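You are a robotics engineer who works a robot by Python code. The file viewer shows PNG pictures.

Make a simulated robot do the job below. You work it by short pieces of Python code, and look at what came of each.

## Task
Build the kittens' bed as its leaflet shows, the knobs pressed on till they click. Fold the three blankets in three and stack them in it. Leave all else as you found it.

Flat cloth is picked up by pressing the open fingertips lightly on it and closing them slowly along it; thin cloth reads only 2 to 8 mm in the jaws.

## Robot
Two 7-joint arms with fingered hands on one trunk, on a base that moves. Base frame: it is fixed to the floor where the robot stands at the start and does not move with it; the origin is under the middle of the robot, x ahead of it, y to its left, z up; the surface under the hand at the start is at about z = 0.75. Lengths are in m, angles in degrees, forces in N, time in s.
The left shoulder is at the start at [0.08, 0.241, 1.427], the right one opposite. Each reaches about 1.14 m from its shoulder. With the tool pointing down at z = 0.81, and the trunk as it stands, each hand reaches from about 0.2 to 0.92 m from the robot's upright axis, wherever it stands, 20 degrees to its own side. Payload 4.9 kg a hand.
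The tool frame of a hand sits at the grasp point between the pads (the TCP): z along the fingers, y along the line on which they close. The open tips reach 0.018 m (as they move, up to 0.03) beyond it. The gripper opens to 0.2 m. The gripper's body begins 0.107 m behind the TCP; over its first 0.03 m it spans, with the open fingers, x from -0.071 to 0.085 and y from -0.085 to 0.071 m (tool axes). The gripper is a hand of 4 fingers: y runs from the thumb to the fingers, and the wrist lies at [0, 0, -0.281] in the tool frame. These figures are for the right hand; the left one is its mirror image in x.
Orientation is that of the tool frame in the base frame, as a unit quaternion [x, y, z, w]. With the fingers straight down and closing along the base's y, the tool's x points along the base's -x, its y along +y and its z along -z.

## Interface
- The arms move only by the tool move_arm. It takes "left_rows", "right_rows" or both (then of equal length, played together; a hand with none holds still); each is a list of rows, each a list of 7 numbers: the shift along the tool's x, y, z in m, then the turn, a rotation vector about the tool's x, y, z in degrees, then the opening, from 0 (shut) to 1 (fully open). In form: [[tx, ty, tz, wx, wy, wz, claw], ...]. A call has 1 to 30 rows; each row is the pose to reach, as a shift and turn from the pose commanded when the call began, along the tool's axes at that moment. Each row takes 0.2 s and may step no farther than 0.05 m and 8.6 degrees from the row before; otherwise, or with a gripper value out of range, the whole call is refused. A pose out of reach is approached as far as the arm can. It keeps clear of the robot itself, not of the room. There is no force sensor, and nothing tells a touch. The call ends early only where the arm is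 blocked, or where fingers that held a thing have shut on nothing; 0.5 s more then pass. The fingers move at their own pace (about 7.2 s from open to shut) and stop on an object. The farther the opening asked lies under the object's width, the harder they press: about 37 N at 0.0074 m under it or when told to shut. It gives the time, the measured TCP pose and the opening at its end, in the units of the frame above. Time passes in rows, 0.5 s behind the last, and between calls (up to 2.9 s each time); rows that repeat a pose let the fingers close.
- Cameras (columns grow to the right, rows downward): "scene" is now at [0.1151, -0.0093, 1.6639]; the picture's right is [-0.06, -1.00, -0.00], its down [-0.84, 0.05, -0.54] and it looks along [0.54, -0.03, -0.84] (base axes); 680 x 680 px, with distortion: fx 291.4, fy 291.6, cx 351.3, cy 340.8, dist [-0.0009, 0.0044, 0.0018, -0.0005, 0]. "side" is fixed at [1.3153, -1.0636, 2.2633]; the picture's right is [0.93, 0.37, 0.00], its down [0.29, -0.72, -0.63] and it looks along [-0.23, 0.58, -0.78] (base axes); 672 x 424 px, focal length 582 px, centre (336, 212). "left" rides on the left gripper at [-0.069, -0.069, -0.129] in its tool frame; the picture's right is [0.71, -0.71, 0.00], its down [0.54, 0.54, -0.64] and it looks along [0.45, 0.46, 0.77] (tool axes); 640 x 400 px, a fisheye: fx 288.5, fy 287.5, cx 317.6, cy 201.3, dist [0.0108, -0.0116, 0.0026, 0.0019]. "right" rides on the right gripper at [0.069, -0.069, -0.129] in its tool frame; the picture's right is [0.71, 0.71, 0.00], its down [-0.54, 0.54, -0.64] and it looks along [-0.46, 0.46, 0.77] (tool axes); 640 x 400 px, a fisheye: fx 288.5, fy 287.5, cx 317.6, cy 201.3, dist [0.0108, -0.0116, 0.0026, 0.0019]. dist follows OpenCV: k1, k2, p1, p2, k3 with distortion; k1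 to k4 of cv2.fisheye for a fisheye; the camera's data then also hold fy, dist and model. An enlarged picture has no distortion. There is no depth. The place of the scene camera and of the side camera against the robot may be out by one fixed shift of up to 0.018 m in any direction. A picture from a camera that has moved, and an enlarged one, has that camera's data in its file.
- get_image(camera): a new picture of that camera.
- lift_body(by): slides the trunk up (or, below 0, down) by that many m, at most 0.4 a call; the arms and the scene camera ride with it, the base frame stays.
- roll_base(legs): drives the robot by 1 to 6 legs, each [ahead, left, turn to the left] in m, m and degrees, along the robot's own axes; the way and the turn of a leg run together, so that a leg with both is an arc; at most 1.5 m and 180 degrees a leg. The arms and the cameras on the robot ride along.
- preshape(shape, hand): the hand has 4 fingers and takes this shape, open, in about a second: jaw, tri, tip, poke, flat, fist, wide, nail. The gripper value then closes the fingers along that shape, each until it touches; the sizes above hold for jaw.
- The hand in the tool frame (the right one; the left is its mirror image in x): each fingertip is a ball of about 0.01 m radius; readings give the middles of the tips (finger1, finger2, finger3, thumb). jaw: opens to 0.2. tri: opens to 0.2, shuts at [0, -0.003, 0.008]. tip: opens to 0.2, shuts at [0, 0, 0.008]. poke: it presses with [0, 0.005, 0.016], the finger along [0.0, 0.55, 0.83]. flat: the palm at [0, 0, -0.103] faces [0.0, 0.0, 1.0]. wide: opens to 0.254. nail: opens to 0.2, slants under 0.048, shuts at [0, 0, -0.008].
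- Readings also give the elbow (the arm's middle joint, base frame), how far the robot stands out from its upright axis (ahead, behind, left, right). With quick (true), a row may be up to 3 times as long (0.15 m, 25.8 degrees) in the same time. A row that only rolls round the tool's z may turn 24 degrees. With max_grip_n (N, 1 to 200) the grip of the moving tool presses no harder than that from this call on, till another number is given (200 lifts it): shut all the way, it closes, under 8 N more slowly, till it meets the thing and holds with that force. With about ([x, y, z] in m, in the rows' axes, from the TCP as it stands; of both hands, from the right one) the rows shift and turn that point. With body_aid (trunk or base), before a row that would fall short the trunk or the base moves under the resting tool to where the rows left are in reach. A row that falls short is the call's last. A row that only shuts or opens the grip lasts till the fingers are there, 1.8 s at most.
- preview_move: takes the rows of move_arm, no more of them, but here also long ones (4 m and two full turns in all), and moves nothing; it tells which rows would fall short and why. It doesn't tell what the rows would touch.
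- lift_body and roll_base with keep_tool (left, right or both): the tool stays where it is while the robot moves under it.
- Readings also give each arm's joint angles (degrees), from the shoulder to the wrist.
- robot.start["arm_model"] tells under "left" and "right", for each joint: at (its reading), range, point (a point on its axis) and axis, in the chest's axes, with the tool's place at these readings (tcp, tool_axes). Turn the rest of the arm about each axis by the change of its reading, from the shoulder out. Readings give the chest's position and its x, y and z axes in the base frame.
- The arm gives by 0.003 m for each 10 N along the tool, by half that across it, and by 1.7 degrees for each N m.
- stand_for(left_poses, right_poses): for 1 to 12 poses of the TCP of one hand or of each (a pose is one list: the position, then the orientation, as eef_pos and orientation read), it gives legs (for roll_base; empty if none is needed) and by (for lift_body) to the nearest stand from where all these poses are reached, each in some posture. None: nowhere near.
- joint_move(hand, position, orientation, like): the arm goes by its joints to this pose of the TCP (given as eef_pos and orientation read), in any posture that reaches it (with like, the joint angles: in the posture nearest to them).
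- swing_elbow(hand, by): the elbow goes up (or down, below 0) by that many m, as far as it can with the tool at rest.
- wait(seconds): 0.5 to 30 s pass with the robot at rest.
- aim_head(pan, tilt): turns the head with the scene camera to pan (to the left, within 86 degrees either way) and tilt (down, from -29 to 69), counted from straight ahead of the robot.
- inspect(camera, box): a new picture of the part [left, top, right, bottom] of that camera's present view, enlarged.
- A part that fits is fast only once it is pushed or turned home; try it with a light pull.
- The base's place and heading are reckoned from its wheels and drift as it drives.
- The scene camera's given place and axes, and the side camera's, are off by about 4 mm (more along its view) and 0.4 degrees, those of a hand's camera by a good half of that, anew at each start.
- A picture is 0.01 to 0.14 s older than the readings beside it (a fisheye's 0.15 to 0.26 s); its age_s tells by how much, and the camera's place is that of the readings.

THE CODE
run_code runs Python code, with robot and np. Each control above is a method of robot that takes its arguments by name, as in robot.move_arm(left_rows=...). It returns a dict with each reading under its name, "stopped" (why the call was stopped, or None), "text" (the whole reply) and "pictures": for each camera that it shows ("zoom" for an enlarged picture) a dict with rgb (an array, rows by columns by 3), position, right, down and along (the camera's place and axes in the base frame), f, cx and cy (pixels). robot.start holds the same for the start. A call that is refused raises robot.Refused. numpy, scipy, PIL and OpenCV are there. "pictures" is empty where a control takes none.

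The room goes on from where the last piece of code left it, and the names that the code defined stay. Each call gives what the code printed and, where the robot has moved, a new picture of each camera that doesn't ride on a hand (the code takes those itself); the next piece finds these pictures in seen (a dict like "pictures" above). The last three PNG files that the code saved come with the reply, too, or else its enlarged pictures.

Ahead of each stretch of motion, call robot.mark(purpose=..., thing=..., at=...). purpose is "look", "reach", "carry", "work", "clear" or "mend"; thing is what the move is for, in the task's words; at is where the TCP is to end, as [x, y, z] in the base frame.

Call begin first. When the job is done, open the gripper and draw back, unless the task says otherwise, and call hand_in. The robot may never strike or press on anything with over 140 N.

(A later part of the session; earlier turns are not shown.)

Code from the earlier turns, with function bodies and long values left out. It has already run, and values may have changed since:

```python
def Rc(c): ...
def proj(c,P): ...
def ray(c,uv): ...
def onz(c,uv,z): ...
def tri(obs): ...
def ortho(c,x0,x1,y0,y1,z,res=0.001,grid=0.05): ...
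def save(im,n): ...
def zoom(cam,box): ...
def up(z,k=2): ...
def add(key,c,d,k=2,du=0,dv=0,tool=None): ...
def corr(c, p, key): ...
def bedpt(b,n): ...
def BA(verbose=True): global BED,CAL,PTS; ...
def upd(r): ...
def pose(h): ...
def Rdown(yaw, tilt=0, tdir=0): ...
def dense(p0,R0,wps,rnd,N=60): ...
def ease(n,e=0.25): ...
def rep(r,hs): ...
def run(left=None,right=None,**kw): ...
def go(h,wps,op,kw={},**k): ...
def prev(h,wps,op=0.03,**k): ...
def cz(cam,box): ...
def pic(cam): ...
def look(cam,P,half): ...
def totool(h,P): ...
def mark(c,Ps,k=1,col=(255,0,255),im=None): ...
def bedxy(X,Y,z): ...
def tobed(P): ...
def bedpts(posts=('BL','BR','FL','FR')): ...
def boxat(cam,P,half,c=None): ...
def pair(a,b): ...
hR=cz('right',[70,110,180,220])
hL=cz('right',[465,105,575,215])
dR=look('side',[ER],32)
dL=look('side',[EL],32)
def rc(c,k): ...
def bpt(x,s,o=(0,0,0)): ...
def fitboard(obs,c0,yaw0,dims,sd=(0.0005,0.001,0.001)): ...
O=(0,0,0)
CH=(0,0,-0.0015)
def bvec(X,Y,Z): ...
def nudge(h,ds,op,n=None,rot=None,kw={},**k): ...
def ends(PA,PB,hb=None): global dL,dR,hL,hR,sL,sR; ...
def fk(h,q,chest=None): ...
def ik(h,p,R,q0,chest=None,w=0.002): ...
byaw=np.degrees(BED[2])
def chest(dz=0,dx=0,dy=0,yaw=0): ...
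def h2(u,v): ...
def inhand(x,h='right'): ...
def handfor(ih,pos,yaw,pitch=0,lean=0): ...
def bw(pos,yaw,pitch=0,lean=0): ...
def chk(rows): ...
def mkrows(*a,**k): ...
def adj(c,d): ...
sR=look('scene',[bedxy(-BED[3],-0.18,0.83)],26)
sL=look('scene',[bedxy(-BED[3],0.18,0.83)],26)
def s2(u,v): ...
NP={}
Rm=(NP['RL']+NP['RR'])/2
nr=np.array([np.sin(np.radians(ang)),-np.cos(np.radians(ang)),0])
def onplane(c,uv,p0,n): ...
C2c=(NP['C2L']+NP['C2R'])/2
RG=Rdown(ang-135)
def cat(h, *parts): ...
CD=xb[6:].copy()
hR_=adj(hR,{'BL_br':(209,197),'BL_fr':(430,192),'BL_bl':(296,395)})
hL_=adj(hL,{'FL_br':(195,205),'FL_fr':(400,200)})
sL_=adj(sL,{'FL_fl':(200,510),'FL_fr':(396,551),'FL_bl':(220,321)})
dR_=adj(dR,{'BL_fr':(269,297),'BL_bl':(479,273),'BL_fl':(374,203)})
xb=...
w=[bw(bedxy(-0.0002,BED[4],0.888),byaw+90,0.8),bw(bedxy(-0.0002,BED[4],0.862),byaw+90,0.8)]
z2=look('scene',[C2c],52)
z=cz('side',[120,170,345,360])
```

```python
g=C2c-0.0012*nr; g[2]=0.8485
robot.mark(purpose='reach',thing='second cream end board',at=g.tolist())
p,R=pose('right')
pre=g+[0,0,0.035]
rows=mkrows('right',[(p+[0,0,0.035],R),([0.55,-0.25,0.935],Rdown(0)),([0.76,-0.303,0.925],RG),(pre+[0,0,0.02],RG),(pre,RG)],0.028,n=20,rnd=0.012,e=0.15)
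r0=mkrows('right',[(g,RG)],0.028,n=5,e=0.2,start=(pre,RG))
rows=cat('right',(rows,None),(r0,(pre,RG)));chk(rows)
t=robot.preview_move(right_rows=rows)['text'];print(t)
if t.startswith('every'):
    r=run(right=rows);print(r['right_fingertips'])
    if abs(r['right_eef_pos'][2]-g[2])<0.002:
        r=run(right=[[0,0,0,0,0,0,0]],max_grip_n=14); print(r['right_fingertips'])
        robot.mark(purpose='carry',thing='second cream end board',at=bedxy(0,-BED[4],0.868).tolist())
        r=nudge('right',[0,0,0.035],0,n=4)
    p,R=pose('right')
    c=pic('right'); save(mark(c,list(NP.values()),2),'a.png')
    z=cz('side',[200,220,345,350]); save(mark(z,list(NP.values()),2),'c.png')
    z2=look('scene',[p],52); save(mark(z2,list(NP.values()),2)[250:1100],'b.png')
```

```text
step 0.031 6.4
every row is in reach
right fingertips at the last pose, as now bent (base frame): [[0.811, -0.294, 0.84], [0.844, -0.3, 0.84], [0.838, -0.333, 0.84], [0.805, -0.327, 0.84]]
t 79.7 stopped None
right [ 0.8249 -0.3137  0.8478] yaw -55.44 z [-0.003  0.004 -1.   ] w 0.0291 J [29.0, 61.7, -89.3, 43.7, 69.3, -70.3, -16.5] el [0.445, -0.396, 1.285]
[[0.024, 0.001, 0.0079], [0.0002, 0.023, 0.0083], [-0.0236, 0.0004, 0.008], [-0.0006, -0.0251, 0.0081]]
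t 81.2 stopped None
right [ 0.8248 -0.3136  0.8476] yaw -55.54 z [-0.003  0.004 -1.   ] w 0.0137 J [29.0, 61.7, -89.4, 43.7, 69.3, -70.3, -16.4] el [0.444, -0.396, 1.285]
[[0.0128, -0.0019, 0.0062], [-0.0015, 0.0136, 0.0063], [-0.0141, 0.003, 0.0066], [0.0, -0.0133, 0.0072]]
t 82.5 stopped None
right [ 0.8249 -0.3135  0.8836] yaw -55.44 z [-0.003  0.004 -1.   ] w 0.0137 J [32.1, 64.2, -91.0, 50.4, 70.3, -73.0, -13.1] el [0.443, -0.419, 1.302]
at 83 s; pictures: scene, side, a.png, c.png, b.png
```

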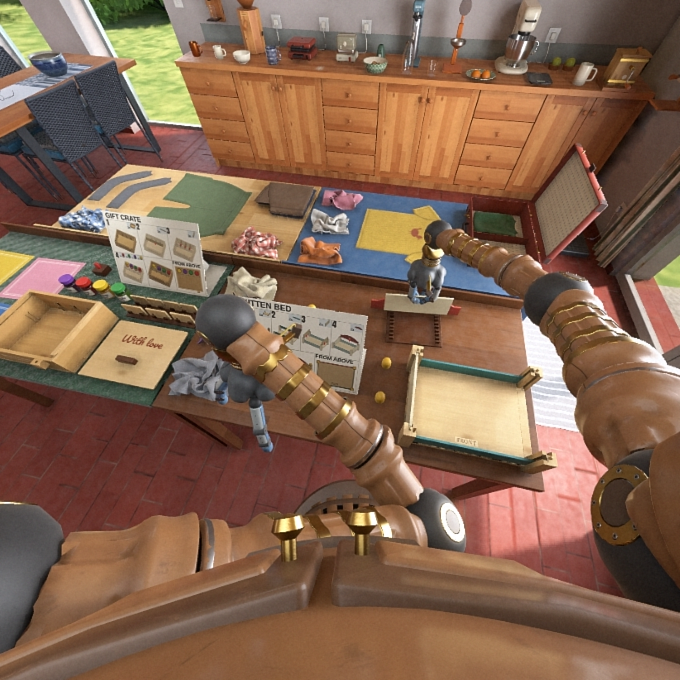

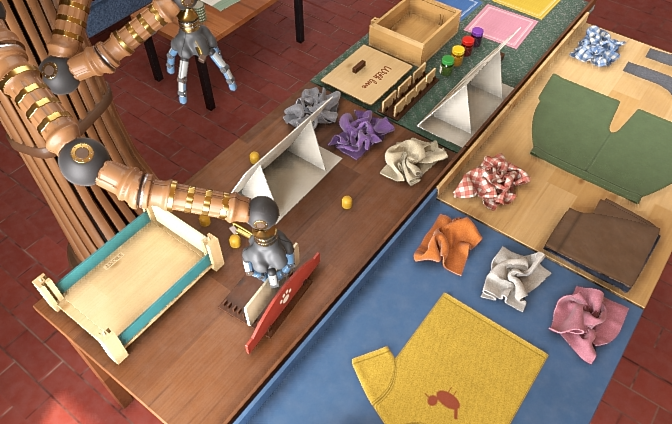

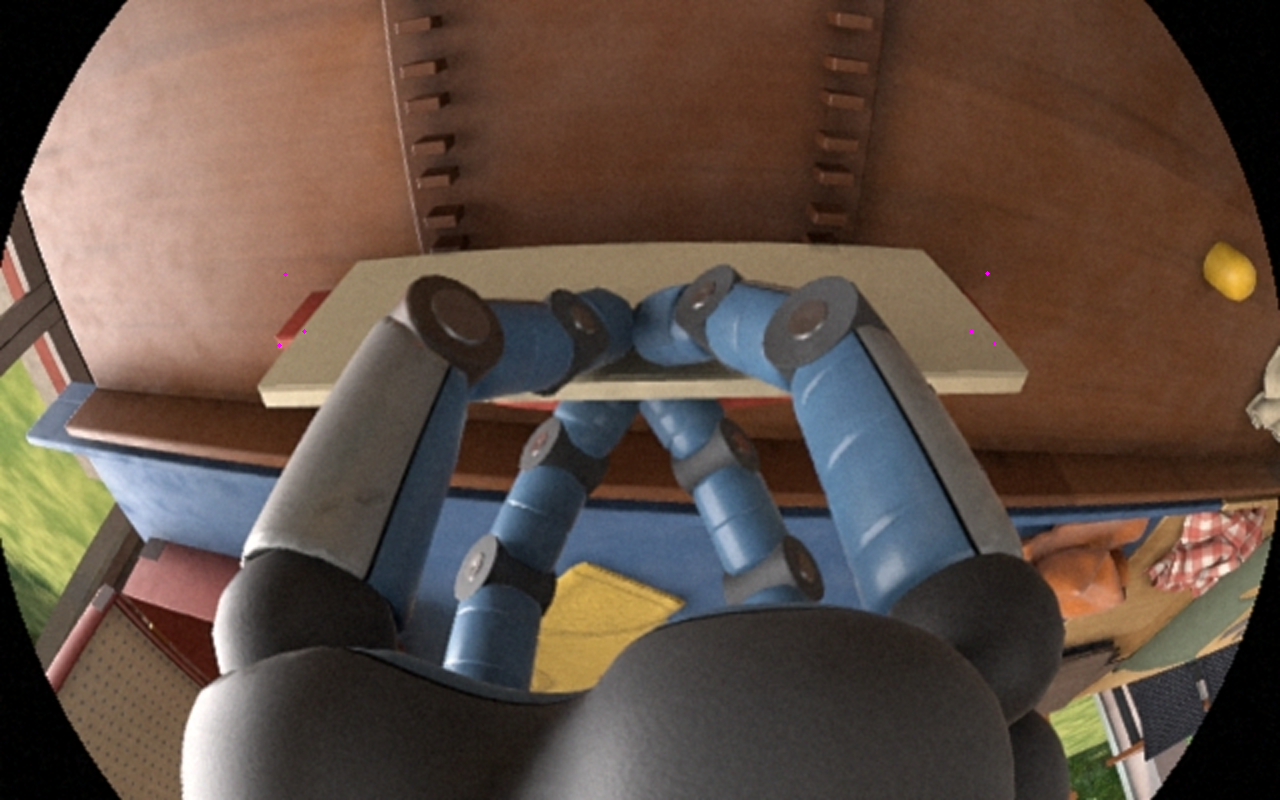

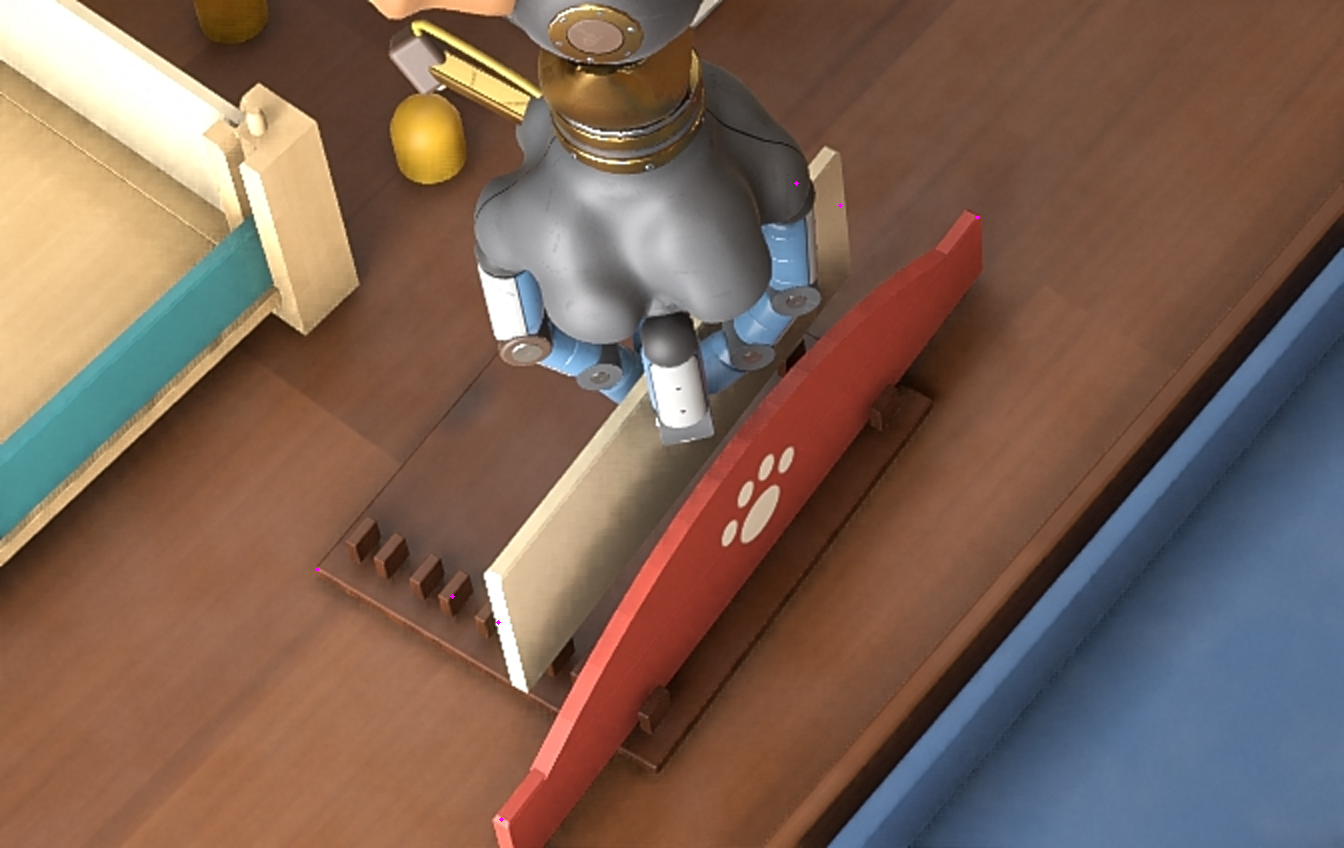

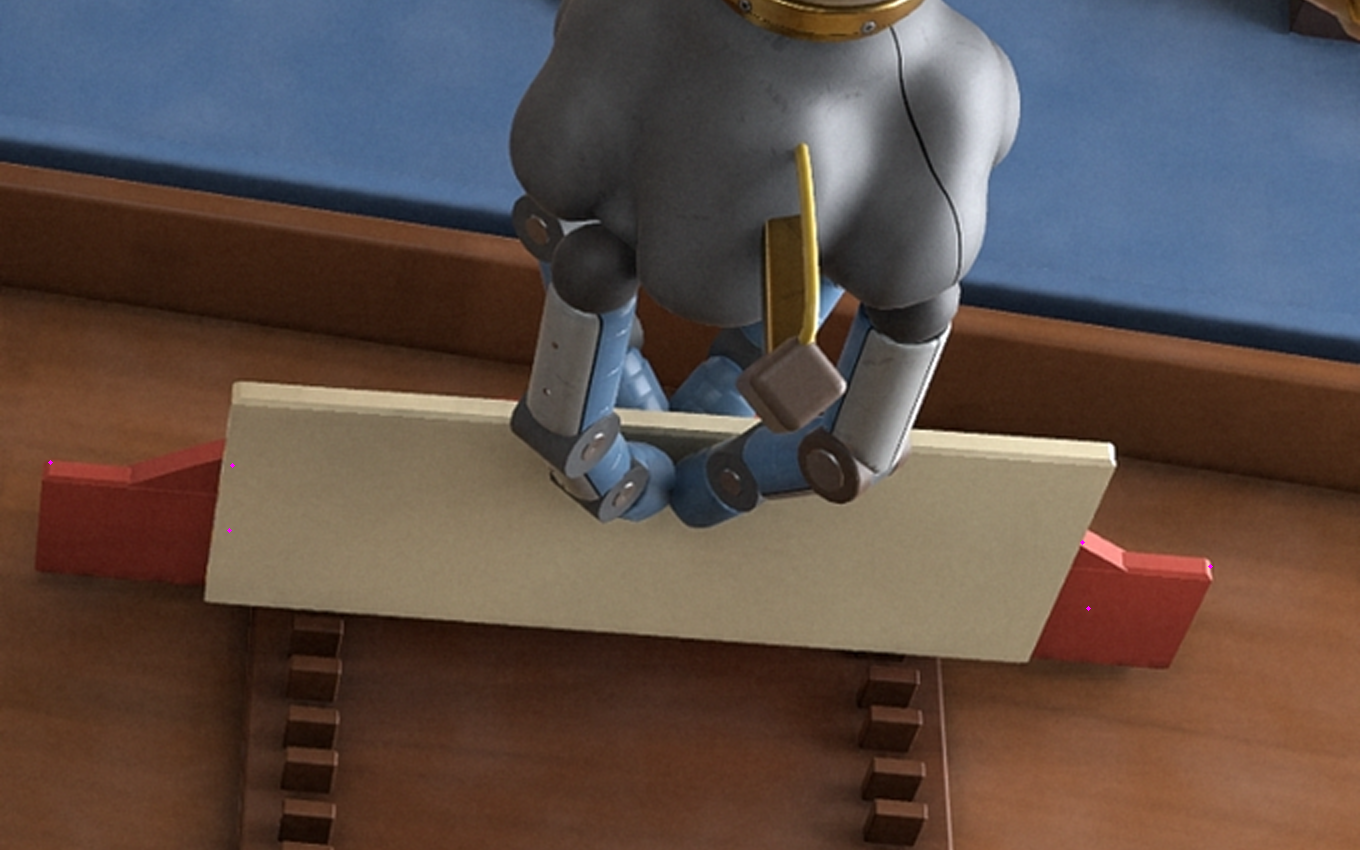

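```python
w=[bw([0.805,-0.315,0.87],-15),bw([0.73,-0.37,0.915],-38),bw([0.52,-0.54,0.92],-88),bw(bedxy(0.008,-BED[4]+0.003,0.912),byaw-90),bw(bedxy(0,-BED[4],0.895),byaw-90,0.5)]
rows=mkrows('right',w,0,n=24,e=0.2,rnd=0.012);chk(rows)
t=robot.preview_move(right_rows=rows)['text'];print(t)
if t.startswith('every'):
    r=run(right=rows); ends(bedxy(-0.126,-BED[4],0.90),bedxy(0.126,-BED[4],0.90))
```

```text
step 0.033 6.6
every row is in reach
right fingertips at the last pose, as now bent (base frame): [[0.376, -0.589, 0.977], [0.37, -0.611, 0.977], [0.354, -0.607, 0.976], [0.359, -0.585, 0.976]]
t 88.7 stopped None
right [ 0.3658 -0.5975  0.9832] yaw -151.88 z [ 0.021 -0.011 -1.   ] w 0.014 J [106.5, 84.7, -119.2, 120.1, 68.3, -67.1, 81.4] el [-0.012, -0.676, 1.435]
at 89 s; pictures: scene, side, a.png, b.png, c.png
```

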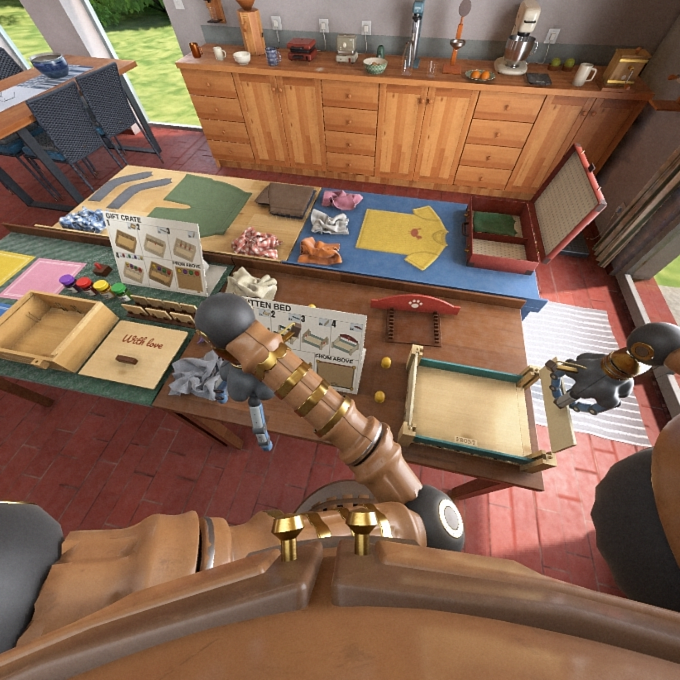

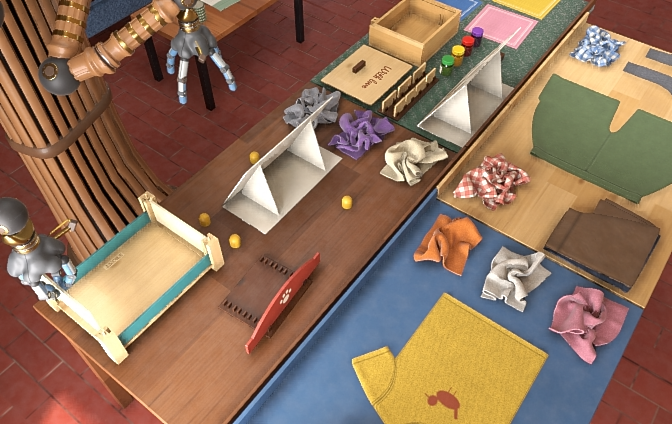

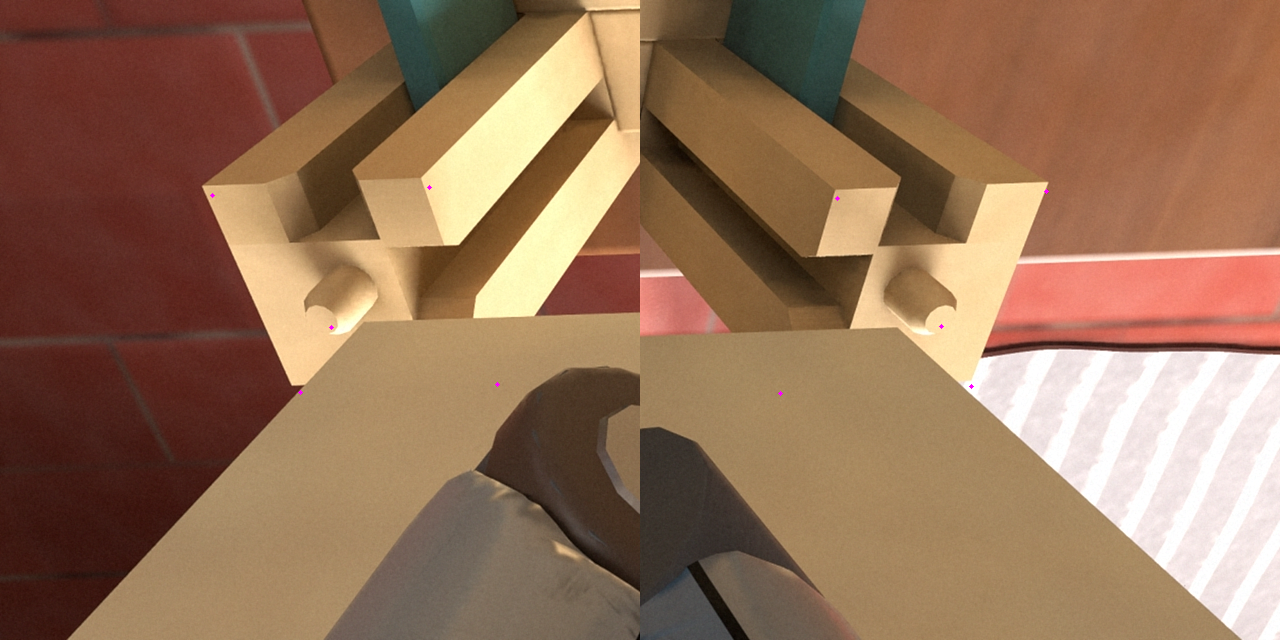

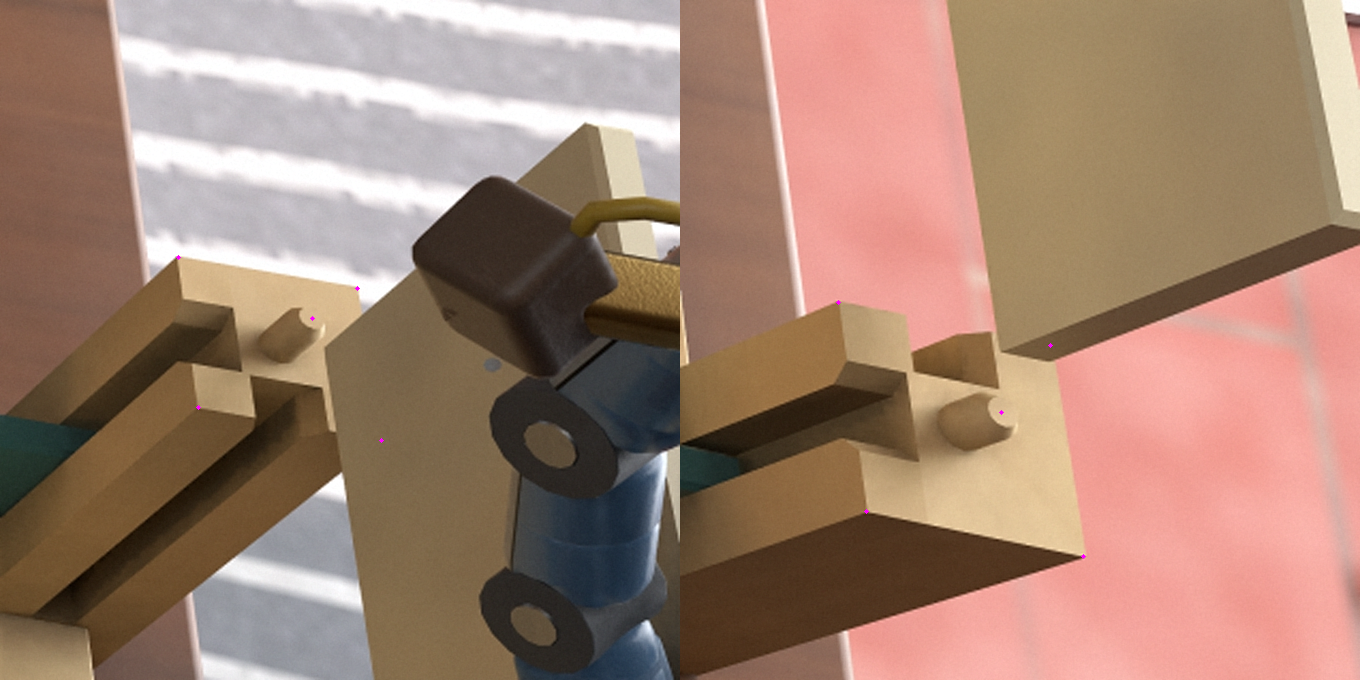

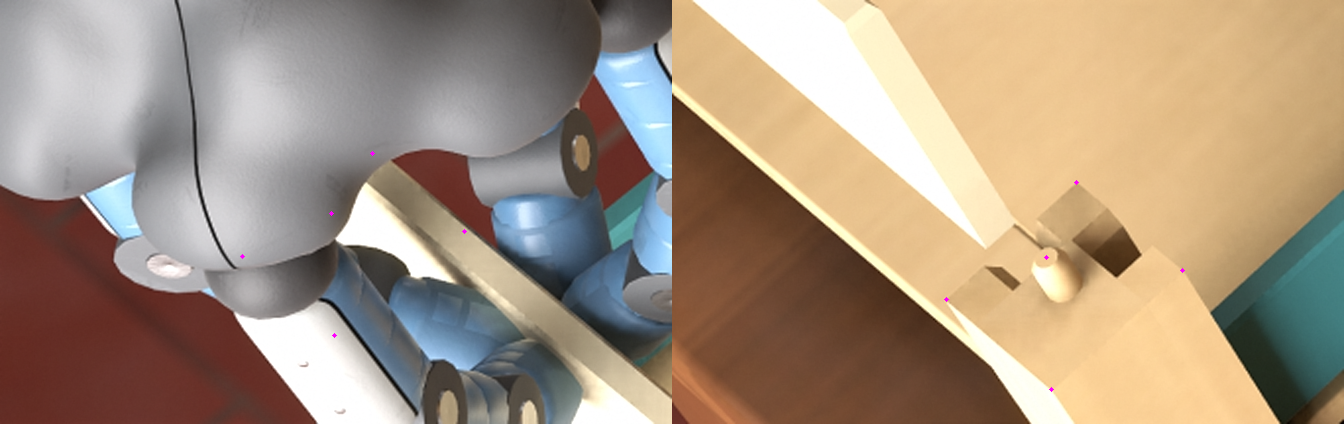

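```python
hR_=adj(hR,{'FR_fl':(203,186),'FR_bl':(421,178),'FR_fr':(291,385)}); hL_=adj(hL,{'BR_fl':(195,189),'BR_bl':(408,182)})
sL_=adj(sL,{'BR_bl':(179,257),'BR_br':(358,288),'BR_fl':(198,407)}); sR_=adj(sR,{'FR_bl':(159,302),'FR_fl':(187,512),'FR_fr':(404,557)}); dL_=adj(dL,{'BR_fr':(274,299),'BR_fl':(405,182)})
xb=fitboard([(hR_,(364,322),(-1,-1,0),O),(hL_,(257,328),(-1,1,0),O),(sL_,(326,349),(-1,1,0),O),(sL_,(585,123),(-1,1,1),CH),(sR_,(319,352),(-1,-1,0),O),(sR_,(368,361),(1,-1,0),O),(sR_,(651,224),(-1,-1,1),CH),(dL_,(314,247),(1,1,0),O),(dL_,(342,223),(-1,1,0),O)],pose('right')[0]-[0,0,0.09],BED[2]-np.pi/2,CD)
IH=inhand(xb)
```

```text
mid bottom [ 0.3675 -0.6005  0.8941] yaw,lean,pitch [-1.0539e+02 -7.1000e-01 -1.0000e-02] dims [0.0078 0.2517 0.0935] res [ 0.1 -0.3  0.4 -1.   0.2 -0.1  0.8  0.5  0.8  0.1  0.   0.4 -0.6 -0.4
 -0.2  0.5  0.4 -0.5 -0.9  0.2  0.5 -0.1]
bottom end 1 [[ 0.1257 -0.1935  0.8941]] top [[ 0.1257 -0.1924  0.9876]]
bottom end -1 [[-0.126  -0.193   0.8941]] top [[-0.126  -0.1918  0.9876]]
at 89 s; pictures: none, as the robot has not moved
```

```python
robot.mark(purpose='work',thing='second cream end board',at=bedxy(0,-BED[4],0.867).tolist())
w=[bw(bedxy(0,-BED[4],0.888),byaw-90,0.3),bw(bedxy(0,-BED[4],0.862),byaw-90,0.3)]
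r=go('right',w,0,n=8,rnd=0.002)
c=pic('right'); hR=boxat('right',[bedxy(-0.126,-BED[4],0.88)],45,c); hL=boxat('right',[bedxy(0.126,-BED[4],0.88)],45,c)
save(pair(mark(hR,bedpts()),mark(hL,bedpts())),'a.png')
```

```text
t 90.8 stopped None
right [ 0.366  -0.5955  0.9513] yaw -151.88 z [ 0.029 -0.001 -1.   ] w 0.0143 J [102.5, 87.8, -126.0, 117.6, 68.3, -58.3, 83.9] el [0.016, -0.684, 1.455]
at 91 s; pictures: scene, side, a.png
```

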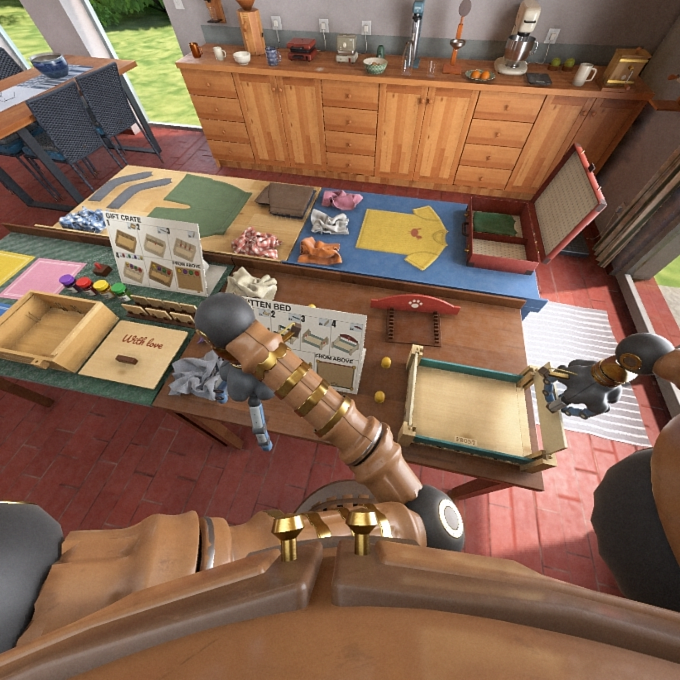

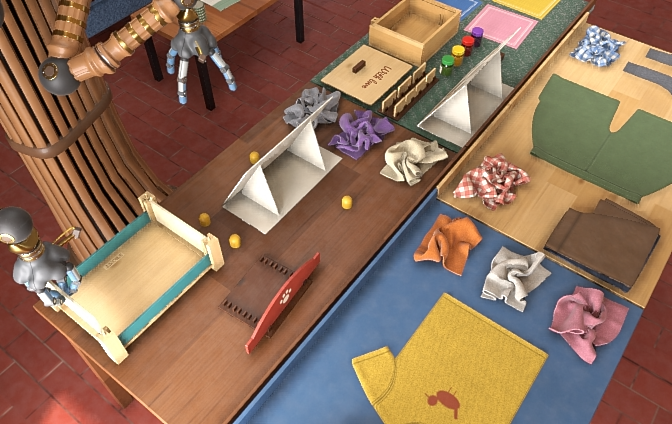

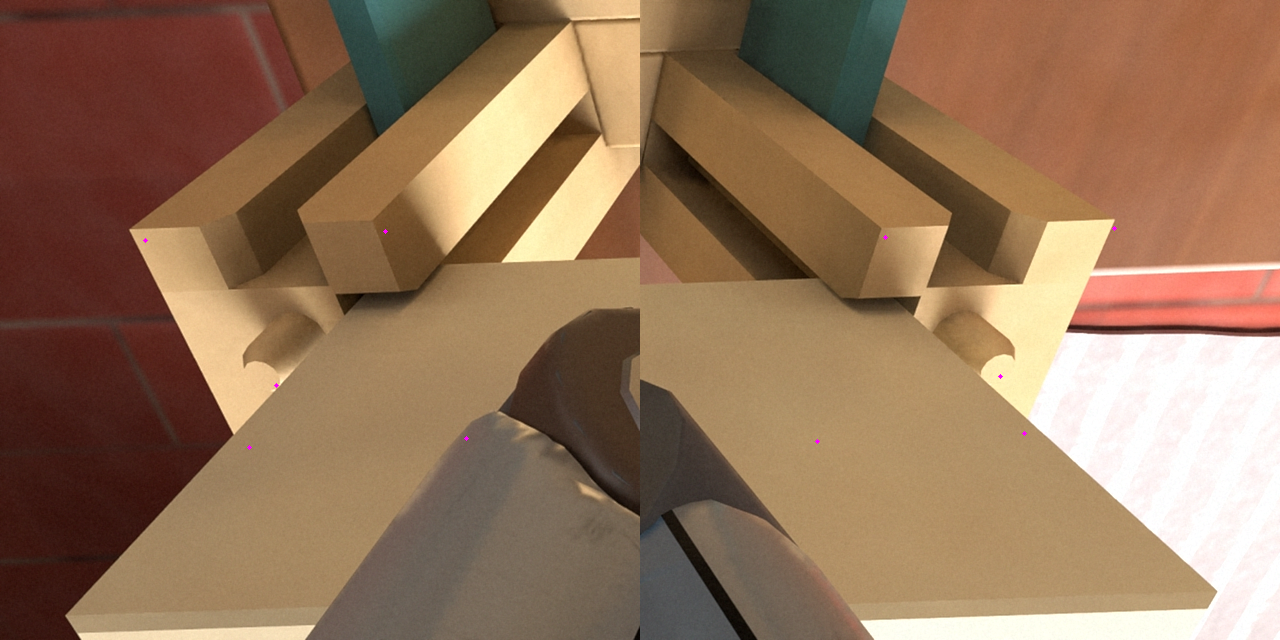

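```python
r=go('right',[bw(bedxy(0,-BED[4],0.84),byaw-90,0),bw(bedxy(0,-BED[4],0.7783),byaw-90,0)],0,n=10,rnd=0.004)
r=run(right=[[0,0,0,0,0,0,0.034/0.2]])
z2=look('scene',[Rm],52)
z=cz('side',[200,230,345,365]); save(mark(z,list(NP.values())+bedpts(),2),'c.png'); save(mark(z2,list(NP.values()),2)[250:1100],'b.png')
g=Rm-0.001*nr; g[2]=0.845
p,R=pose('right'); pre=g+[0,0,0.035]
rows=mkrows('right',[(p+[0,0,0.035],R),([0.46,-0.55,0.94],Rdown(-125)),([0.79,-0.345,0.92],RG),(pre+[0,0,0.015],RG),(pre,RG)],0.034,n=24,rnd=0.012,e=0.15)
r0=mkrows('right',[(g,RG)],0.034,n=4,e=0.2,start=(pre,RG))
rows=cat('right',(rows,None),(r0,(pre,RG)));chk(rows)
t=robot.preview_move(right_rows=rows)['text'];print(t)
print(ik('right',g,RG,np.array([29.0, 61.7, -89.3, 43.7, 69.3, -70.3, -16.5])))
```

```text
t 93.3 stopped None
right [ 0.3666 -0.5951  0.8681] yaw -151.99 z [ 0.029  0.001 -1.   ] w 0.0143 J [100.7, 80.1, -130.7, 109.4, 62.3, -55.2, 83.1] el [0.03, -0.675, 1.393]
t 94.7 stopped None
right [ 0.3664 -0.5961  0.867 ] yaw -151.88 z [ 0.029 -0.001 -1.   ] w 0.0347 J [100.7, 80.0, -130.8, 109.3, 62.3, -55.0, 82.9] el [0.03, -0.675, 1.393]
step 0.032 6.4
right hand would fall short: row 28 (row 28: the arm is stretched; short by 0.006 m and 0.0 degrees; the last pose is in reach with the trunk moved by -0.05 m; with body_aid the robot looks for a place from which the rows are in reach)
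right fingertips at the last pose, as now bent (base frame): [[0.845, -0.298, 0.836], [0.883, -0.305, 0.836], [0.876, -0.342, 0.836], [0.838, -0.335, 0.836]]
(array([ 12.,  64., -82.,  11.,  76., -65., -34.]), 0.46)
at 95 s; pictures: scene, side, c.png, b.png
```

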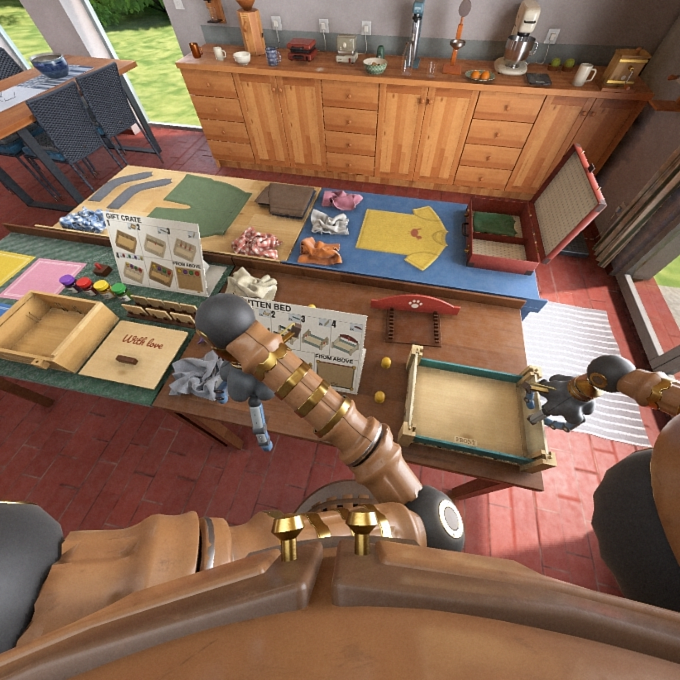

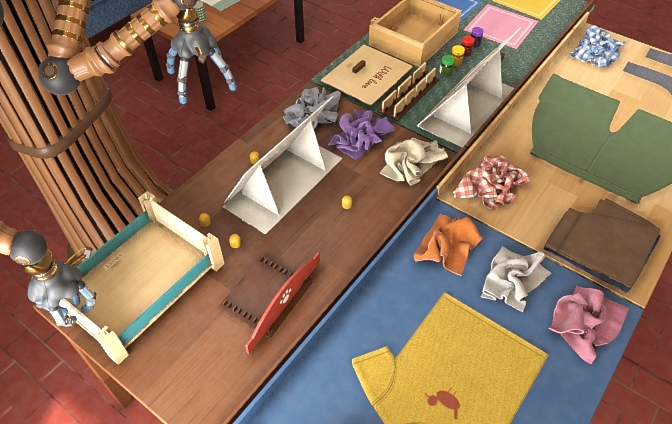

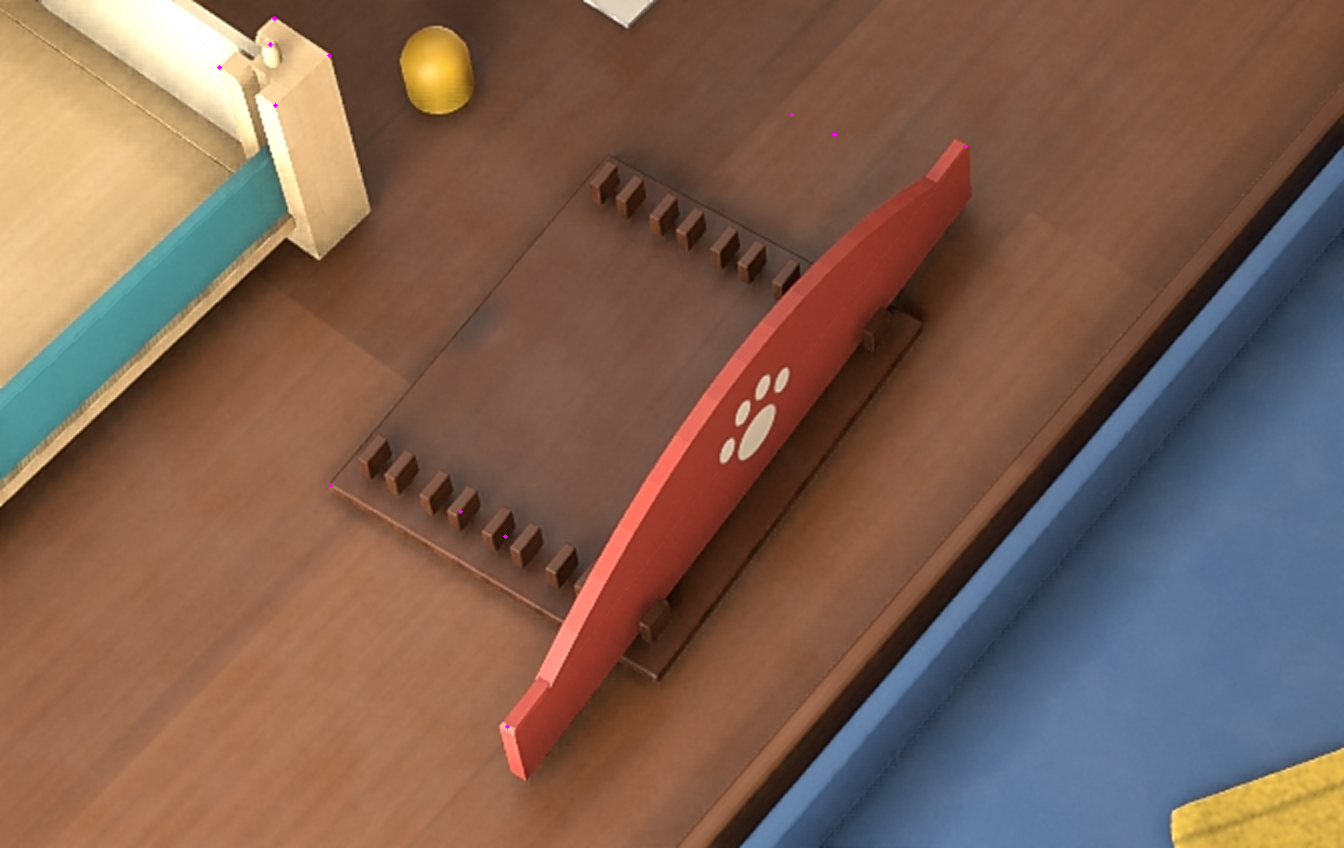

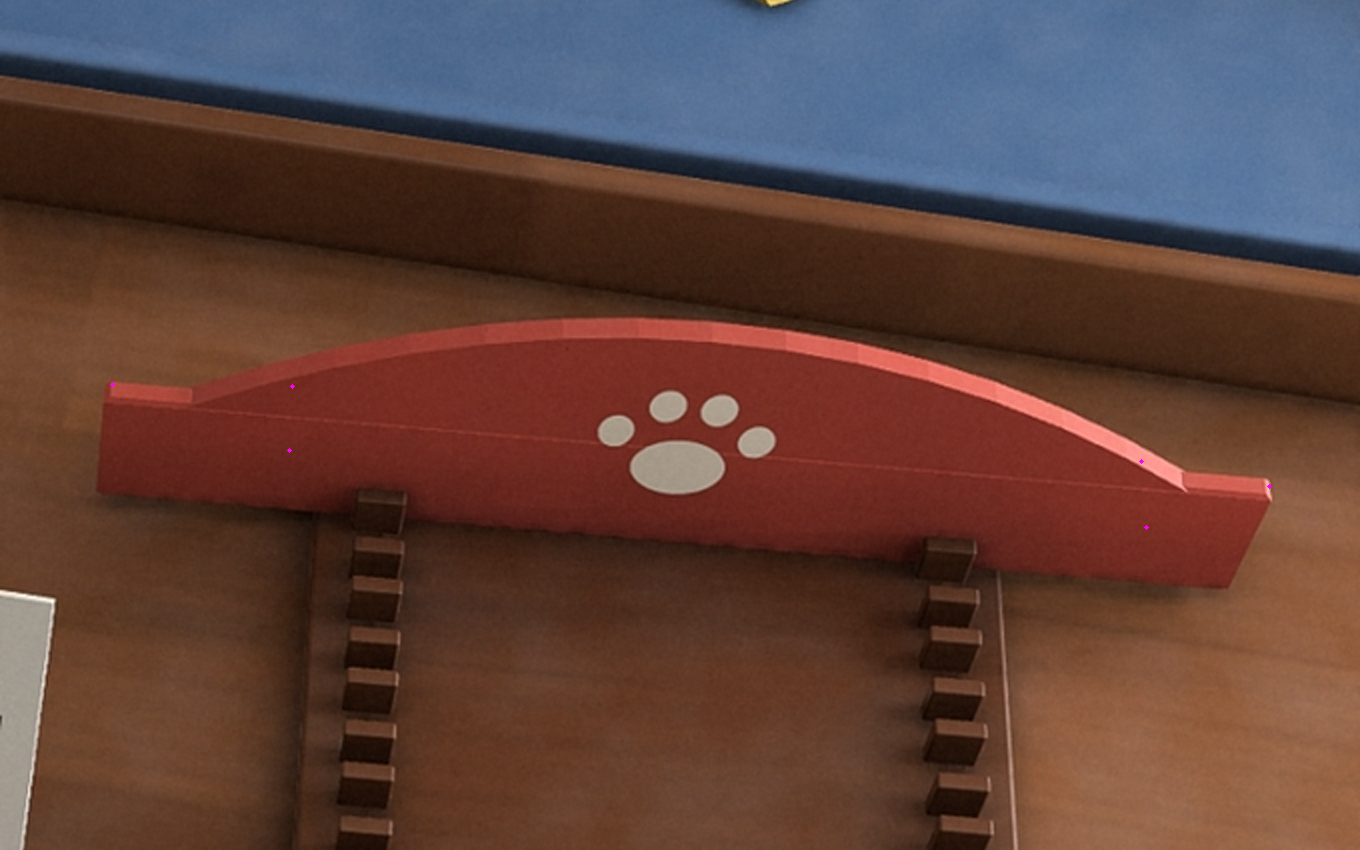

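```python
robot.mark(purpose='reach',thing='red headboard',at=g.tolist())
rows=mkrows('right',[(p+[0,0,0.035],R),([0.46,-0.55,0.94],Rdown(-125)),([0.77,-0.36,0.94],RG),(g+[0,0,0.085],RG)],0.034,n=22,rnd=0.015,e=0.18);chk(rows)
r=run(right=rows)
r=upd(robot.lift_body(by=-0.05)); rep(r,['right'])
r=go('right',[(g,RG)],0.034,n=5)
if abs(r['right_eef_pos'][2]-g[2])<0.002:
    r=run(right=[[0,0,0,0,0,0,0]],max_grip_n=16); print(r['right_fingertips'])
    robot.mark(purpose='carry',thing='red headboard',at=bedxy(BED[3],0,0.911).tolist())
    r=nudge('right',[0,0,0.035],0,n=4)
p,R=pose('right')
c=pic('right'); save(mark(c,list(NP.values()),2),'a.png')
z=cz('side',[200,220,345,360]); save(mark(z,list(NP.values()),2),'c.png')
z2=look('scene',[p],54); save(mark(z2,list(NP.values()),2)[250:1100],'b.png')
```

```text
step 0.035 7.0
t 100.1 stopped None
right [ 0.8611 -0.3205  0.9291] yaw -55.44 z [-0.005 -0.002 -1.   ] w 0.0347 J [26.5, 75.5, -108.0, 42.9, 92.9, -67.3, -16.5] el [0.482, -0.397, 1.372]
t 101.3 stopped None
right [ 0.8603 -0.3198  0.88  ] yaw -55.44 z [-0.005 -0.002 -1.   ] w 0.0347 J [26.5, 75.9, -108.8, 43.2, 93.7, -67.0, -16.3] el [0.483, -0.398, 1.324]
t 102.7 stopped None
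right [ 0.8624 -0.3205  0.8437] yaw -55.28 z [-0.002  0.001 -1.   ] w 0.0347 J [23.5, 72.2, -107.4, 36.0, 93.1, -65.3, -20.1] el [0.483, -0.373, 1.298]
t 105.1 stopped None
right [ 0.8615 -0.3203  0.844 ] yaw -55.44 z [ 0.001  0.002 -1.   ] w 0.0148 J [23.9, 72.3, -107.6, 36.9, 92.9, -65.2, -19.5] el [0.482, -0.376, 1.299]
[[0.0119, -0.003, 0.0061], [-0.0022, 0.0148, 0.0052], [-0.0133, 0.003, 0.007], [0.0003, -0.0151, 0.0055]]
t 106.4 stopped None
right [ 0.8615 -0.3199  0.8791] yaw -55.44 z [ 0.001  0.002 -1.   ] w 0.0146 J [26.7, 75.9, -109.0, 43.5, 93.6, -66.5, -16.1] el [0.482, -0.399, 1.324]
at 106 s; pictures: scene, side, a.png, c.png, b.png
```

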